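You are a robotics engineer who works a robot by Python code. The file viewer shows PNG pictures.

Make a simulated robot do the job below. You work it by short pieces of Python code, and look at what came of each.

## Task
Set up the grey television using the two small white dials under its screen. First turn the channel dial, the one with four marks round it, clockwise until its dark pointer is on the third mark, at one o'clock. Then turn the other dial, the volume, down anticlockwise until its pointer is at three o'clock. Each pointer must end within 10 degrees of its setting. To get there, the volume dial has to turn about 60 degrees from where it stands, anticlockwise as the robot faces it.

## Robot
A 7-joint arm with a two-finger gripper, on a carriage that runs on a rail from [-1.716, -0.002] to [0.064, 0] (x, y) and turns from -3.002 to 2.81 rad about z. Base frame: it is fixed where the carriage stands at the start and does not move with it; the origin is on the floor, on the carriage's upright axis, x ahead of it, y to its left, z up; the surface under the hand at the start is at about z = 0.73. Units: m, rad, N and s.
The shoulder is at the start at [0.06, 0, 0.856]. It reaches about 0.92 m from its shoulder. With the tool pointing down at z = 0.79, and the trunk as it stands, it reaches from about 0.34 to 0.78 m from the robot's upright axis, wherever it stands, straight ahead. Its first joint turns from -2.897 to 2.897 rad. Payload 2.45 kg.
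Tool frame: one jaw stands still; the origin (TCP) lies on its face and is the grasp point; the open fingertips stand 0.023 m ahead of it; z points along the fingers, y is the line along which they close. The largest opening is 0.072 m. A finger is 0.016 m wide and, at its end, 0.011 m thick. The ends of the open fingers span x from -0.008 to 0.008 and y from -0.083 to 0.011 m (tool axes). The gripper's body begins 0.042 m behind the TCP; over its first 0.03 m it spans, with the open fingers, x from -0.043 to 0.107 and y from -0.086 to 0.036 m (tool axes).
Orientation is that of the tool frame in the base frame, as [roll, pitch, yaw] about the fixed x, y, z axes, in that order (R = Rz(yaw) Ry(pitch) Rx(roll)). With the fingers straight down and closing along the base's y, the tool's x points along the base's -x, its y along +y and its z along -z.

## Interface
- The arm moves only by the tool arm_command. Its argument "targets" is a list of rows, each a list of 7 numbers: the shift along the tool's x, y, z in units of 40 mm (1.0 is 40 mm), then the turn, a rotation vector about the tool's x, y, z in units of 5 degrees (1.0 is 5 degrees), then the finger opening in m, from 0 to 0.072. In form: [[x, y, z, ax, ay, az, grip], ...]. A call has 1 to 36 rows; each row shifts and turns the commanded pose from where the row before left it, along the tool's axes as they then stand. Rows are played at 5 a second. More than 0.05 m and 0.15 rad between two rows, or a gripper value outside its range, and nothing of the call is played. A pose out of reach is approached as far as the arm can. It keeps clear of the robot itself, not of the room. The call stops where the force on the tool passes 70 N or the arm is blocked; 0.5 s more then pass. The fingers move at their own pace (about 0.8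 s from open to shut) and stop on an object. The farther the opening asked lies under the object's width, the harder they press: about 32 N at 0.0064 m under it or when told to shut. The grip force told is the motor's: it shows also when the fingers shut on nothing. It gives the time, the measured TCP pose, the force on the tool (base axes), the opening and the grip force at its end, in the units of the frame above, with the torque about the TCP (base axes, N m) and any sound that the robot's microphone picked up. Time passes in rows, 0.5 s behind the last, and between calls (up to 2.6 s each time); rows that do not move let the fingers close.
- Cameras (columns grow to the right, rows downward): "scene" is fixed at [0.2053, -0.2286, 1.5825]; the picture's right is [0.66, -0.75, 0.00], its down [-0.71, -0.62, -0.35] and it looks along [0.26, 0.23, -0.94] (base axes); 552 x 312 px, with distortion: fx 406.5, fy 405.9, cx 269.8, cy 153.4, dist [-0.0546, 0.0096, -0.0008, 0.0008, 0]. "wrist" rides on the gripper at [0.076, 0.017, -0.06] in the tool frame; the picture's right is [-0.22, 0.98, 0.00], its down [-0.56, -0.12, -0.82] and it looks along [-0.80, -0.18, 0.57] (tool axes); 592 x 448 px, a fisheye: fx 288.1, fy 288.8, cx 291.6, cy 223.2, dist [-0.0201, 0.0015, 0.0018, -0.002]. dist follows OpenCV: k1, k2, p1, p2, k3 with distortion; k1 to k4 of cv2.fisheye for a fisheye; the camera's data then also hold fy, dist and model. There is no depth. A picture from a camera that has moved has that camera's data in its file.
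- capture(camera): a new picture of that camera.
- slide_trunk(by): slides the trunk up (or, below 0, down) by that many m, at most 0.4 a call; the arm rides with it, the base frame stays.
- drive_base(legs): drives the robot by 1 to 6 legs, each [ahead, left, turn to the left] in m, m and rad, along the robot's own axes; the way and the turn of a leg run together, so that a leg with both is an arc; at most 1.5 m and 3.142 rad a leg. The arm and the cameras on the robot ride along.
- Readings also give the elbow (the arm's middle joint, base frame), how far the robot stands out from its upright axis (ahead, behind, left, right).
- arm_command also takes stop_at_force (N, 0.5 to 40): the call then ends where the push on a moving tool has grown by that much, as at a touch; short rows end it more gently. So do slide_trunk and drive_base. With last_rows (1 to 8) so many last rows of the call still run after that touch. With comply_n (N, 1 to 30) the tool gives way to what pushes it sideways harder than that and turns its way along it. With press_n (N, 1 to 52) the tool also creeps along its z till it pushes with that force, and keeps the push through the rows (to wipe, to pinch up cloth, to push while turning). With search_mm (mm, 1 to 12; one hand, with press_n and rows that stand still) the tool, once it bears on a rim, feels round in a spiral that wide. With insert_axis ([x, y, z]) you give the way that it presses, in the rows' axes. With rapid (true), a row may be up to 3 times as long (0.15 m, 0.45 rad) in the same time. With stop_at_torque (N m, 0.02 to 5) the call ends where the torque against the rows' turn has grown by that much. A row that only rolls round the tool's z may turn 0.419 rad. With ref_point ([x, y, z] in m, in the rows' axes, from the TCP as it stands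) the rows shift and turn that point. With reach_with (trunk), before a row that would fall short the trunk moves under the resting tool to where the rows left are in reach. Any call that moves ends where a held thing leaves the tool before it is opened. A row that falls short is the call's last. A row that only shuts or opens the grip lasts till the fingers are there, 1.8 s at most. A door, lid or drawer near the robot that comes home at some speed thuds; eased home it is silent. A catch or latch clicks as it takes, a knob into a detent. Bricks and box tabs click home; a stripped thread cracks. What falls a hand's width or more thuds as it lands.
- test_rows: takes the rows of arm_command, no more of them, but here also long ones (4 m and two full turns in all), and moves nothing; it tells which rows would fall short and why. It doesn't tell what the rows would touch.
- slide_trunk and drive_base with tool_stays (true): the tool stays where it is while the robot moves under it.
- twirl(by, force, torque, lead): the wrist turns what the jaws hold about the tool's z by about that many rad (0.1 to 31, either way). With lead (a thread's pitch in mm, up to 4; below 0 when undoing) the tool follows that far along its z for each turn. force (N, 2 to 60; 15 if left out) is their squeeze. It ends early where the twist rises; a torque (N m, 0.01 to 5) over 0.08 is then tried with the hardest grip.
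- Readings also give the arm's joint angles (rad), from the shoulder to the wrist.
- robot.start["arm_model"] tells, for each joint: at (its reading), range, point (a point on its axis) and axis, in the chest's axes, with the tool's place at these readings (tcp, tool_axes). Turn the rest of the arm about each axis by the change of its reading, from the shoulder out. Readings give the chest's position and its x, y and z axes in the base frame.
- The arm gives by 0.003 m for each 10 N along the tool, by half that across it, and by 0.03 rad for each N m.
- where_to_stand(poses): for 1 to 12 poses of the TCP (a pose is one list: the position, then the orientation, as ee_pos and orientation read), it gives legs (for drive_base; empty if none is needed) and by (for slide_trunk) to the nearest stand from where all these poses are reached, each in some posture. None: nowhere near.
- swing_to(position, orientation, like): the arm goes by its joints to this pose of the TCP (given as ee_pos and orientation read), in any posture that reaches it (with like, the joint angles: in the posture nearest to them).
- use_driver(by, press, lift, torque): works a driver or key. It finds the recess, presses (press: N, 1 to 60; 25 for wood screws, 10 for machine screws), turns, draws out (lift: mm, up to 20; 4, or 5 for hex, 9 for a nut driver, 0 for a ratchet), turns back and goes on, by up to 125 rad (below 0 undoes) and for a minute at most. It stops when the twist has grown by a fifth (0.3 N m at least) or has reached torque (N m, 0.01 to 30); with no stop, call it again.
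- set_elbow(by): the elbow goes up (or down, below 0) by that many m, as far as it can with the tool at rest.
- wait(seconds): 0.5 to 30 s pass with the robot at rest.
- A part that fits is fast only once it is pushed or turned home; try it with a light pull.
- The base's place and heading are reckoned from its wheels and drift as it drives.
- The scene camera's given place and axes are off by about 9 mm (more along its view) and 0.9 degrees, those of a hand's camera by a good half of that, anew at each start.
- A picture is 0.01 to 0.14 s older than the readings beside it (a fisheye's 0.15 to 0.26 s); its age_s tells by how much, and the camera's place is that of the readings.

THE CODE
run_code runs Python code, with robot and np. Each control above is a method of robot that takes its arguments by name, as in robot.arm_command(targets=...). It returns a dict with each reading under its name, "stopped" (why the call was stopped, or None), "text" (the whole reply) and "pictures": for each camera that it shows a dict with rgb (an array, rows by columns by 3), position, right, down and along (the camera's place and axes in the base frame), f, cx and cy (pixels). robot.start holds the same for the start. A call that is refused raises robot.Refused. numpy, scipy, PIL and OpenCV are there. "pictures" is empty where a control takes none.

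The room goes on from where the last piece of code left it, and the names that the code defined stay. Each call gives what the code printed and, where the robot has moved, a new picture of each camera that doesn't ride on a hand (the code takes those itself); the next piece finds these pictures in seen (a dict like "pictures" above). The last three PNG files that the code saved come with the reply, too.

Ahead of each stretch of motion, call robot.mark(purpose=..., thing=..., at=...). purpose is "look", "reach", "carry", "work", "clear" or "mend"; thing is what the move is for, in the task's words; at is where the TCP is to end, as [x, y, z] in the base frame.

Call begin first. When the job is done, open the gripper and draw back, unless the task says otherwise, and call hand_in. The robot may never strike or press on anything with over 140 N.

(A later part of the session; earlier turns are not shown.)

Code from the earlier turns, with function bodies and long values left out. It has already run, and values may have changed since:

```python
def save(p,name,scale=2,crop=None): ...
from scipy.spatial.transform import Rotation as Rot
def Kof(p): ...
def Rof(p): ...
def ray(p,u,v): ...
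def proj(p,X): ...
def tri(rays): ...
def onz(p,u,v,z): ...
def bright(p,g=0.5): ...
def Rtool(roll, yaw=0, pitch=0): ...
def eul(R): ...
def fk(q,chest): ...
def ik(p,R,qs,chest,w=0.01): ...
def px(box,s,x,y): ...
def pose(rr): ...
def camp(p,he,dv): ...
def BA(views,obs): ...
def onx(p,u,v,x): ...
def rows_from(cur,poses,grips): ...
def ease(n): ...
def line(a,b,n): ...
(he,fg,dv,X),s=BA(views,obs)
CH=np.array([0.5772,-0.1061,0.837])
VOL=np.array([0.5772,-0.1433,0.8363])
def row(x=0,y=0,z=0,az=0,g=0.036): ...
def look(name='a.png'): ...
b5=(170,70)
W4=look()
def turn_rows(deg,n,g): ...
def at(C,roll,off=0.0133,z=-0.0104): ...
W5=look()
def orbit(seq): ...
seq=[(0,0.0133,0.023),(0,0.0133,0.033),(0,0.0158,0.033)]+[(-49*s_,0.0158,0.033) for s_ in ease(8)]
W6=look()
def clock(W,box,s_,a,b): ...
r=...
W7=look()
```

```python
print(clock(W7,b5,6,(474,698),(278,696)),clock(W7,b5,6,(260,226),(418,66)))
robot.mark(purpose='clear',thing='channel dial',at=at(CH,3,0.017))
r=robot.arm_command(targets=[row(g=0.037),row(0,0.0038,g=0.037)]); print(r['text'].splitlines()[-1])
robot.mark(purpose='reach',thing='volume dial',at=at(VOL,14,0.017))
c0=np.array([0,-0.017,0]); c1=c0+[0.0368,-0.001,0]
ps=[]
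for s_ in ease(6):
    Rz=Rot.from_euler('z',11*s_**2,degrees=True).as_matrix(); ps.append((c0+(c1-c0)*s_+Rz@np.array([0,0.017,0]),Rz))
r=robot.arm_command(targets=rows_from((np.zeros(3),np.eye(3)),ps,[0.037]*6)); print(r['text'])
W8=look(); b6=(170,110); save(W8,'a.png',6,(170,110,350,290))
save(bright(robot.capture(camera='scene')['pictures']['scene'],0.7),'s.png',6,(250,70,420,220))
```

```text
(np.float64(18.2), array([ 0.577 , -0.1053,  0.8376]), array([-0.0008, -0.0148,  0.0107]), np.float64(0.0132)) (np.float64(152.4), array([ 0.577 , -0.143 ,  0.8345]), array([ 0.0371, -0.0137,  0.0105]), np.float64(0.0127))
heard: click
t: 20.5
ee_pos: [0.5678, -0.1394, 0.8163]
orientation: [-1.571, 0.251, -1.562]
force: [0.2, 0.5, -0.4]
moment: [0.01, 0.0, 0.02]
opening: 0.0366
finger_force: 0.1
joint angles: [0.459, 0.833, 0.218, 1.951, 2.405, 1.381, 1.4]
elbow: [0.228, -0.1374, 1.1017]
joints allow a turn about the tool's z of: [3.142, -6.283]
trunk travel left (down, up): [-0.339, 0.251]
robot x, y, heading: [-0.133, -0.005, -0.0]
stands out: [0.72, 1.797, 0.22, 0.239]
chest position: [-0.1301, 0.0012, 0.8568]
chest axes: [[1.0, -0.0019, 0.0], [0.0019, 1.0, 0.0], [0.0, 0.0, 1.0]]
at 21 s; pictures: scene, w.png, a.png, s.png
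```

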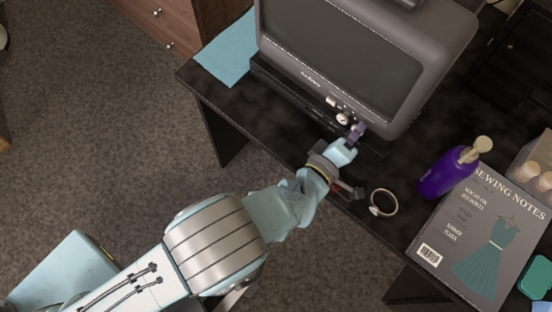

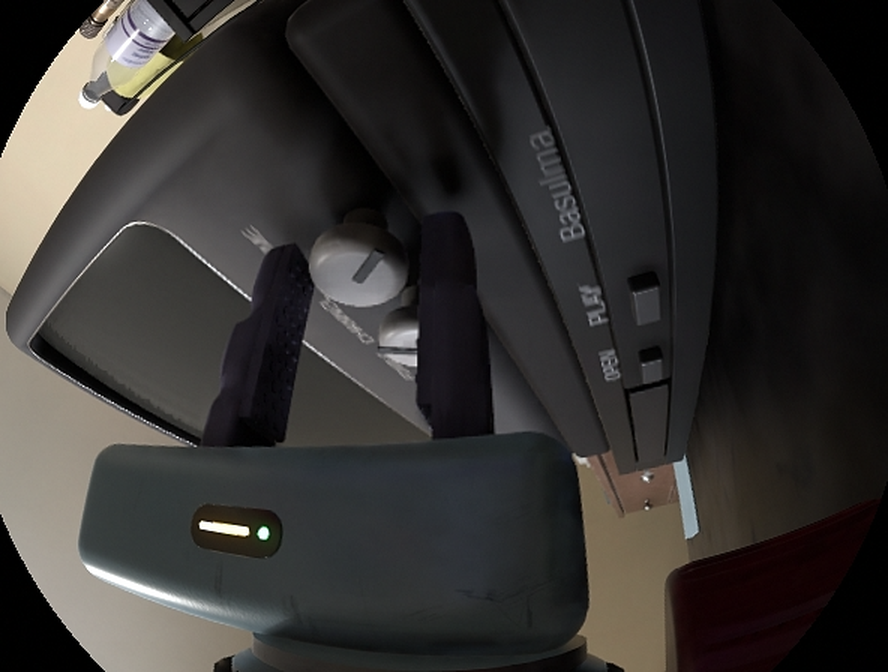

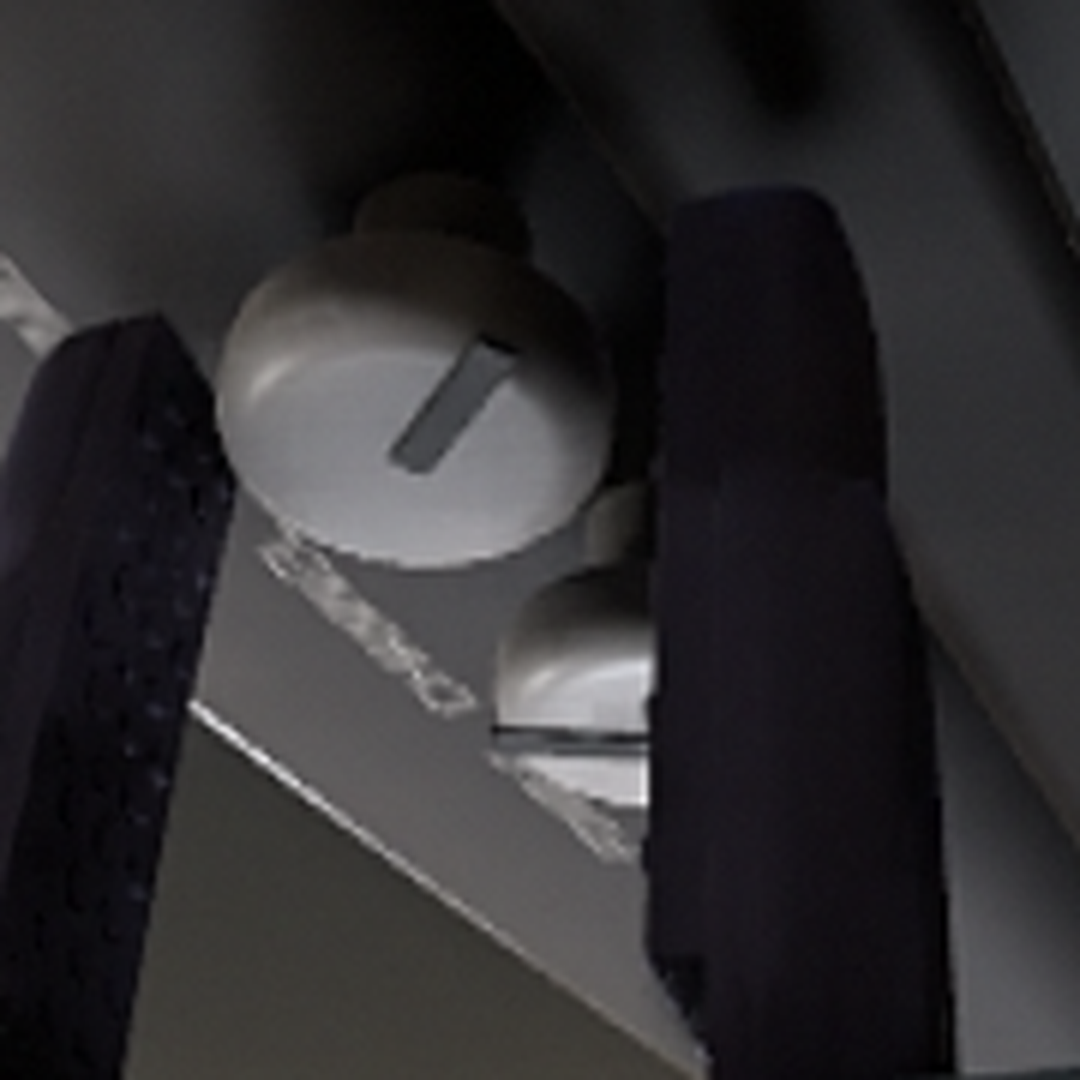

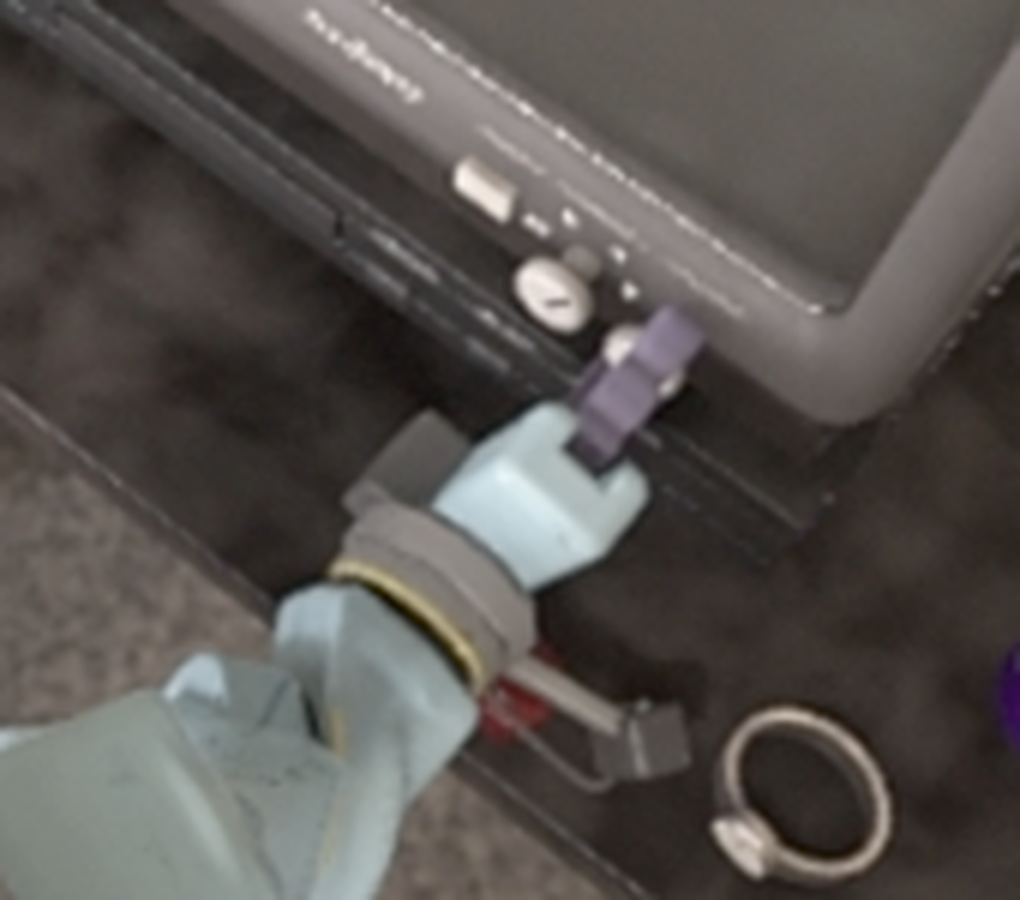

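```python
print('ch',clock(W8,b6,6,(645,748),(492,741)))
print('vol',clock(W8,b6,6,(408,466),(500,349)))
C8,pt,Rt=camp(W8,he,np.zeros(6))
A=[onx(C8,*px(b6,6,*a),0.5825) for a in ((216,405),(614,400))]; print(((A[0]+A[1])/2-pt)@Rt)
C7,pt,Rt=camp(W6,he,np.zeros(6))
A=[onx(C7,*px(b5,6,*a),0.5825) for a in ((273,655),(655,650))]; print(((A[0]+A[1])/2-pt)@Rt)
```

```text
ch (np.float64(32.3), array([ 0.577 , -0.1055,  0.8383]), array([-0.037 , -0.0129,  0.0105]), np.float64(0.0125))
vol (np.float64(151.1), array([ 0.577 , -0.1431,  0.835 ]), array([ 0.0002, -0.0191,  0.0101]), np.float64(0.0128))
[ 0.0007 -0.0194  0.0156]
[-0.0014 -0.0165  0.0159]
at 21 s; pictures: none, as the robot has not moved
```

```python
robot.mark(purpose='work',thing='volume dial',at=at(VOL,-47))
r=robot.arm_command(targets=[row(0,-0.003,g=0.031),row(0,-0.0022,g=0.023),row(g=0.023),row(g=0.023)]+turn_rows(-61,10,0.023),ref_point=[0,-0.0133,0.016])
print(r['text'])
W9=look(); save(W9,'a.png',6,(170,110,350,290))
save(bright(robot.capture(camera='scene')['pictures']['scene'],0.7),'s.png',6,(250,70,420,220))
```

```text
t: 23.6
ee_pos: [0.5677, -0.1539, 0.8269]
orientation: [-1.574, -0.82, -1.563]
force: [0.1, -2.0, -2.4]
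moment: [-0.02, 0.0, 0.03]
opening: 0.0265
finger_force: 15.7
joint angles: [0.262, 0.808, -0.089, 1.936, 2.375, 1.435, 0.536]
elbow: [0.2389, -0.0859, 1.1089]
joints allow a turn about the tool's z of: [4.014, -5.236]
trunk travel left (down, up): [-0.339, 0.251]
robot x, y, heading: [-0.133, -0.005, -0.0]
stands out: [0.721, 1.797, 0.22, 0.248]
chest position: [-0.13, 0.0012, 0.8568]
chest axes: [[1.0, -0.0019, -0.0001], [0.0019, 1.0, 0.0001], [0.0001, -0.0001, 1.0]]
at 24 s; pictures: scene, w.png, a.png, s.png
```

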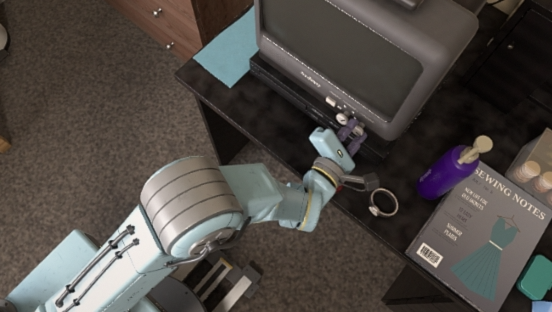

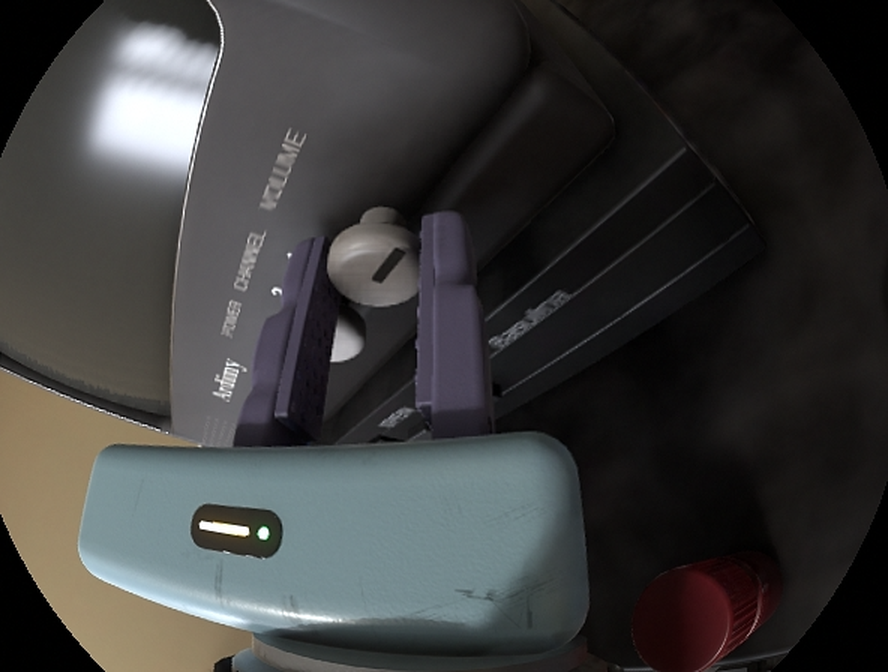

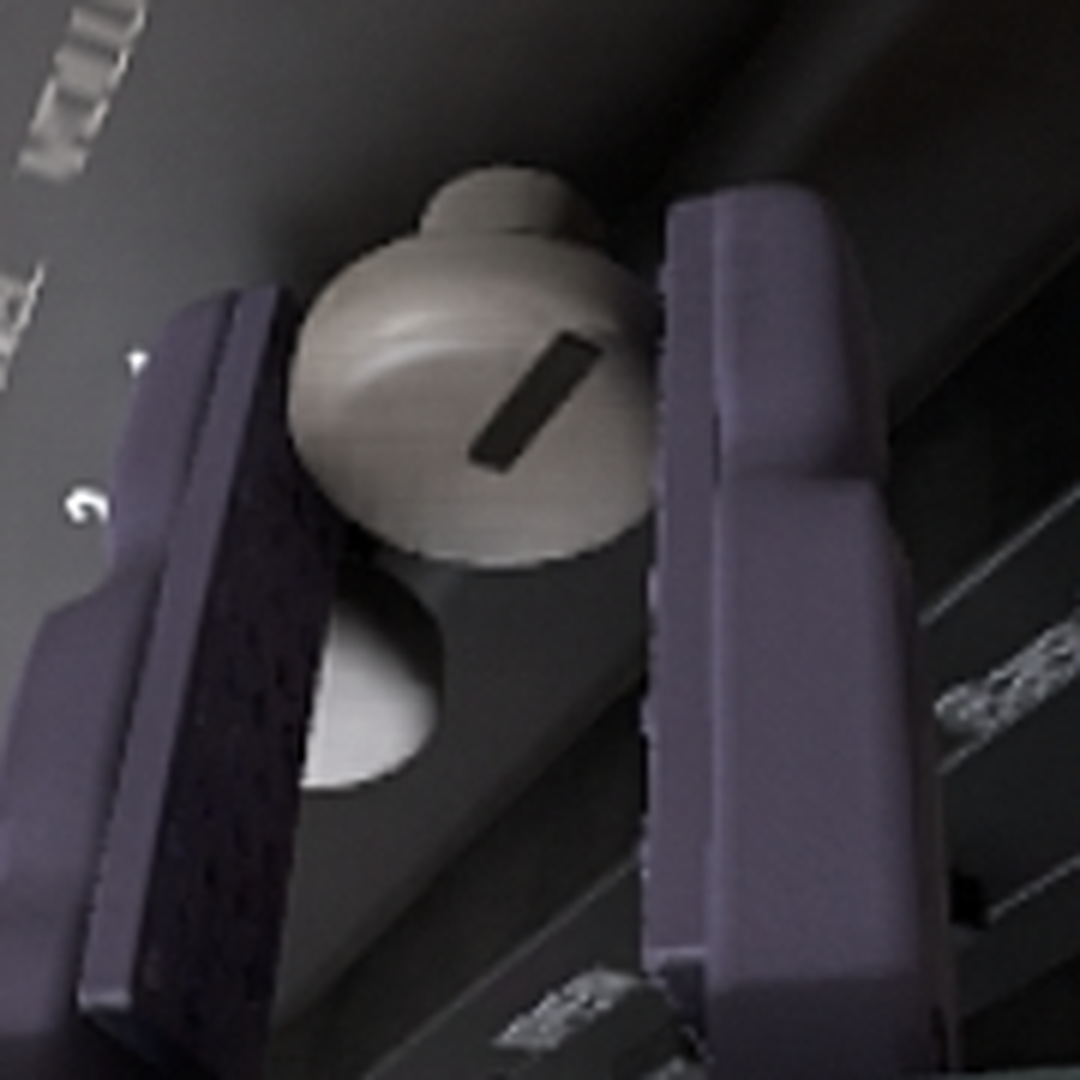

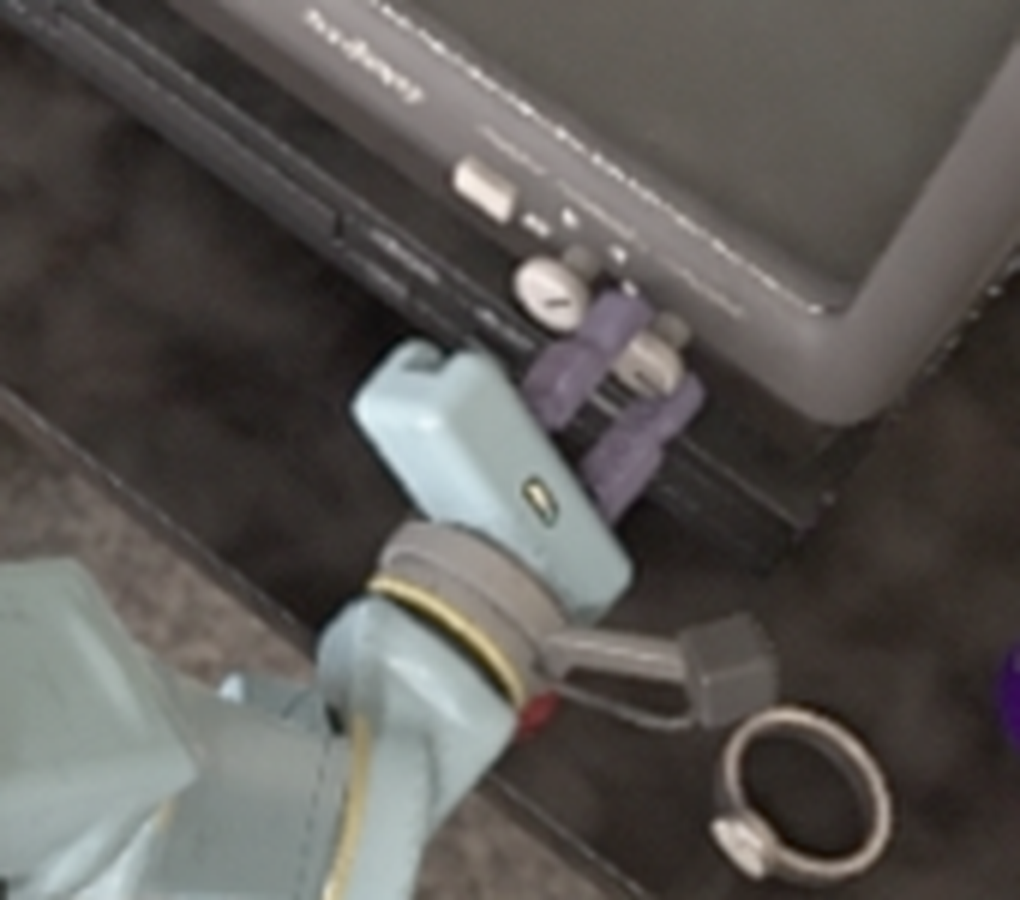

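```python
a=clock(W9,b6,6,(487,466),(585,340)); print(a); assert abs(a[0]-90)<4
p9,R9=pose(r)
o=p9+R9@np.array([0,0.003,0])
way=[(p9,0.033),(o,0.033),(o+[-0.008,0,0],0.033),(o+[-0.02,0,0],0.033),(o+[-0.034,0,0.007],0.033),(o+[-0.052,0,0.018],0.05),(o+[-0.072,0,0.028],0.072),(o+[-0.088,0,0.034],0.072),(o+[-0.096,0,0.036],0.072)]
robot.mark(purpose='clear',thing='volume dial',at=way[-1][0].tolist())
r=robot.arm_command(targets=rows_from((p9,R9),[(p_,R9) for p_,_ in way],[g for _,g in way])); print(r['text'])
W10=robot.capture(camera='wrist')['pictures']['wrist']; save(W10,'w.png',2)
uv=proj(camp(W10,he,np.zeros(6))[0],(CH+VOL)/2)[0]; b7=(int(uv[0])-60,int(uv[1])-55); print(b7)
save(W10,'a.png',9,(b7[0],b7[1],b7[0]+110,b7[1]+110))
save(bright(robot.capture(camera='scene')['pictures']['scene'],0.5),'s.png',6,(250,60,450,230))
```

```text
(np.float64(87.7), array([ 0.577 , -0.143 ,  0.8346]), array([-0.0003, -0.0136,  0.0094]), np.float64(0.0133))
t: 26.0
ee_pos: [0.4722, -0.1542, 0.8603]
orientation: [-1.576, -0.82, -1.561]
force: [-1.3, -0.4, 0.3]
moment: [0.03, 0.02, 0.0]
opening: 0.0714
finger_force: 0.2
joint angles: [0.295, 0.627, -0.143, 2.25, 2.229, 1.62, 0.456]
elbow: [0.1865, -0.0838, 1.1622]
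joints allow a turn about the tool's z of: [4.014, -5.236]
trunk travel left (down, up): [-0.339, 0.251]
robot x, y, heading: [-0.133, -0.005, -0.0]
stands out: [0.624, 1.797, 0.22, 0.249]
chest position: [-0.13, 0.0006, 0.8558]
chest axes: [[1.0, -0.0019, 0.0], [0.0019, 1.0, -0.0001], [0.0, 0.0001, 1.0]]
(230, 62)
at 26 s; pictures: scene, w.png, a.png, s.png
```

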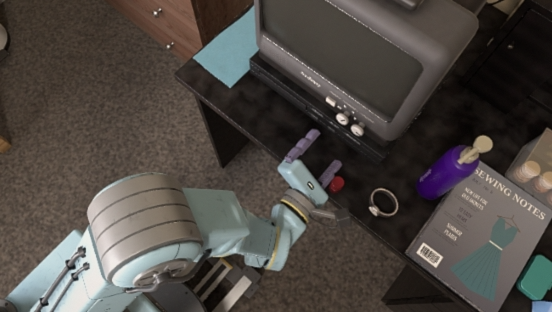

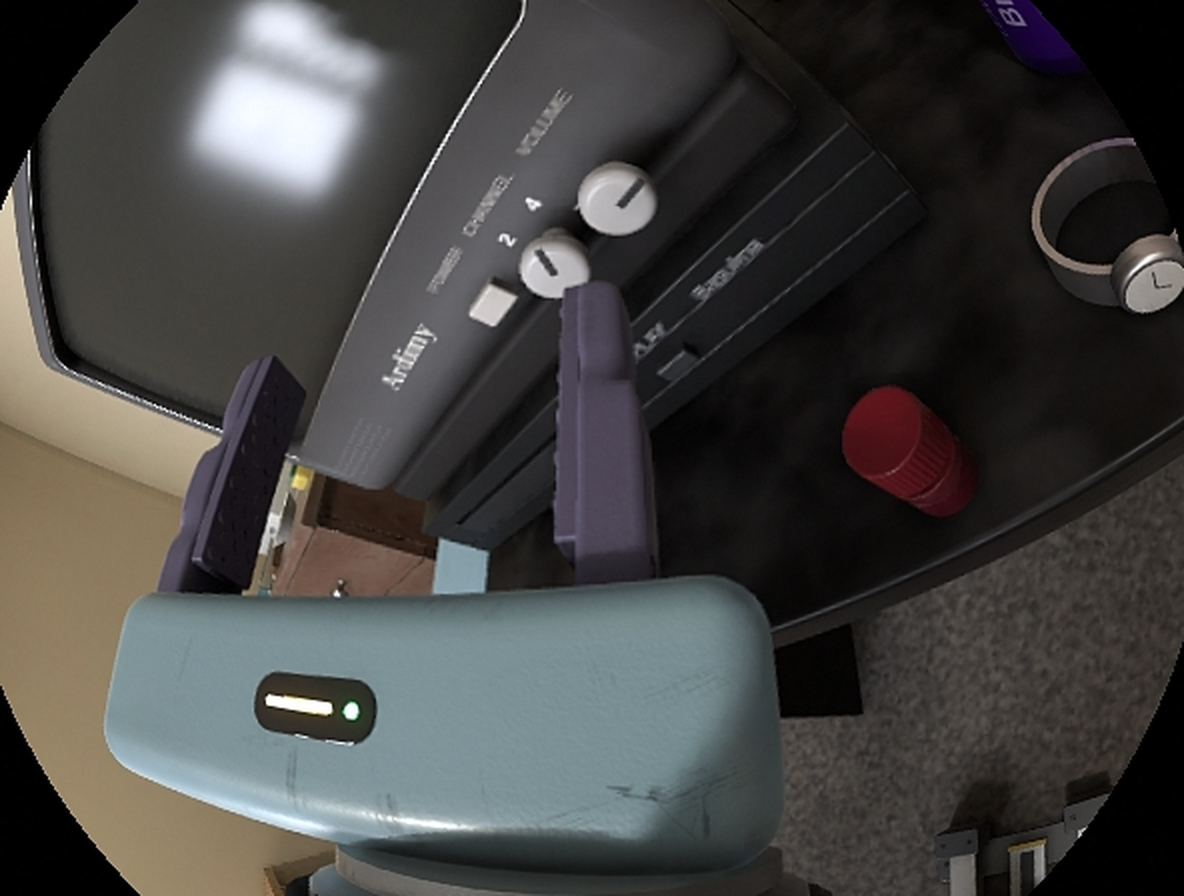

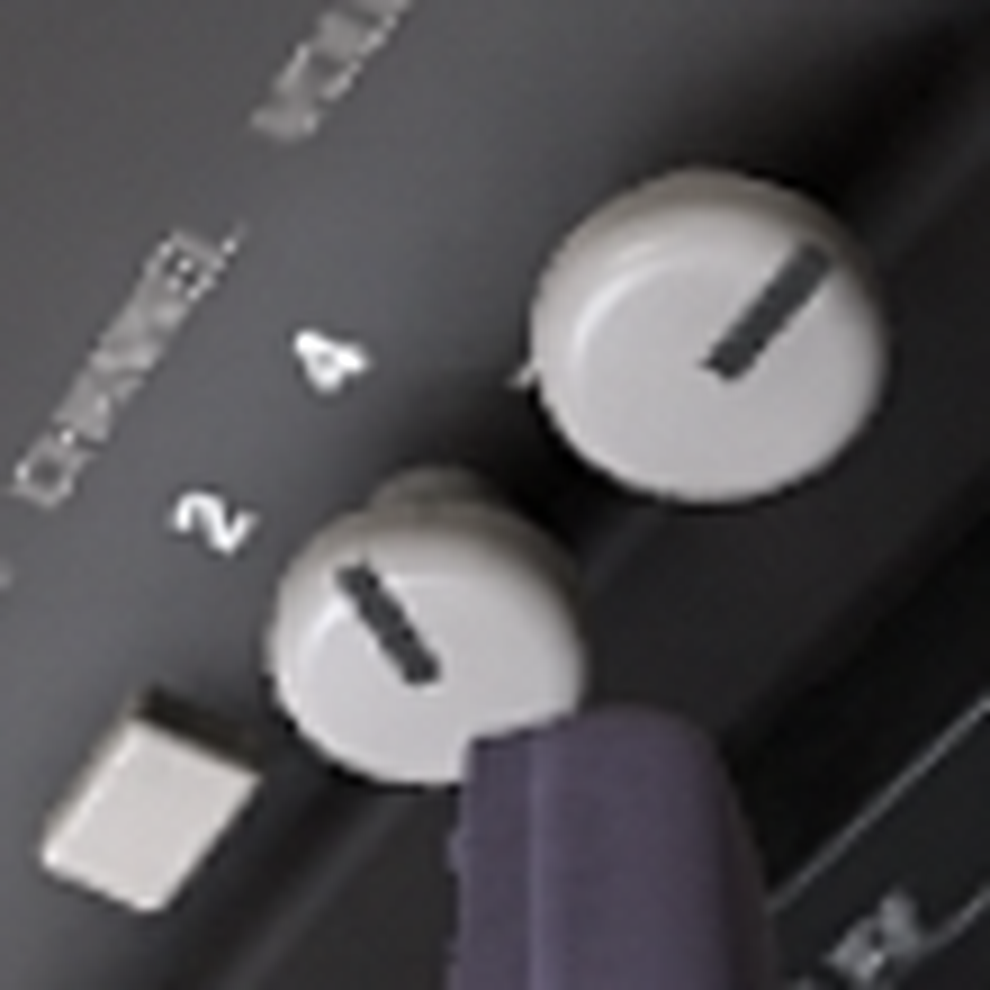

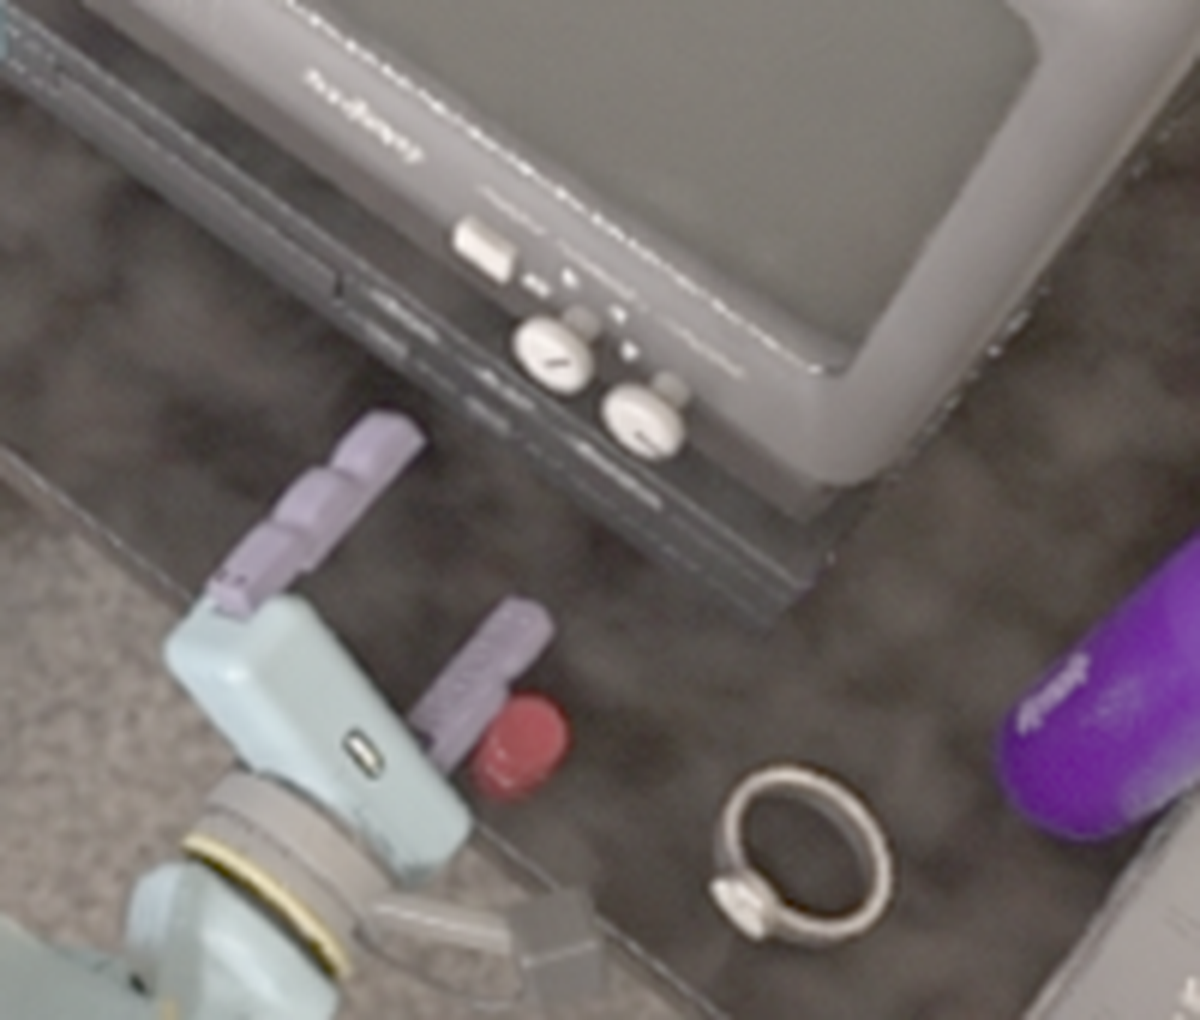

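```python
print('ch',clock(W10,b7,9,(428,680),(347,564))[0],'vol',clock(W10,b7,9,(716,376),(822,250))[0])
```

```text
ch 29.2 vol 88.1
at 26 s; pictures: none, as the robot has not moved
```

Request:
hand_in()

```text
Handed in.
```

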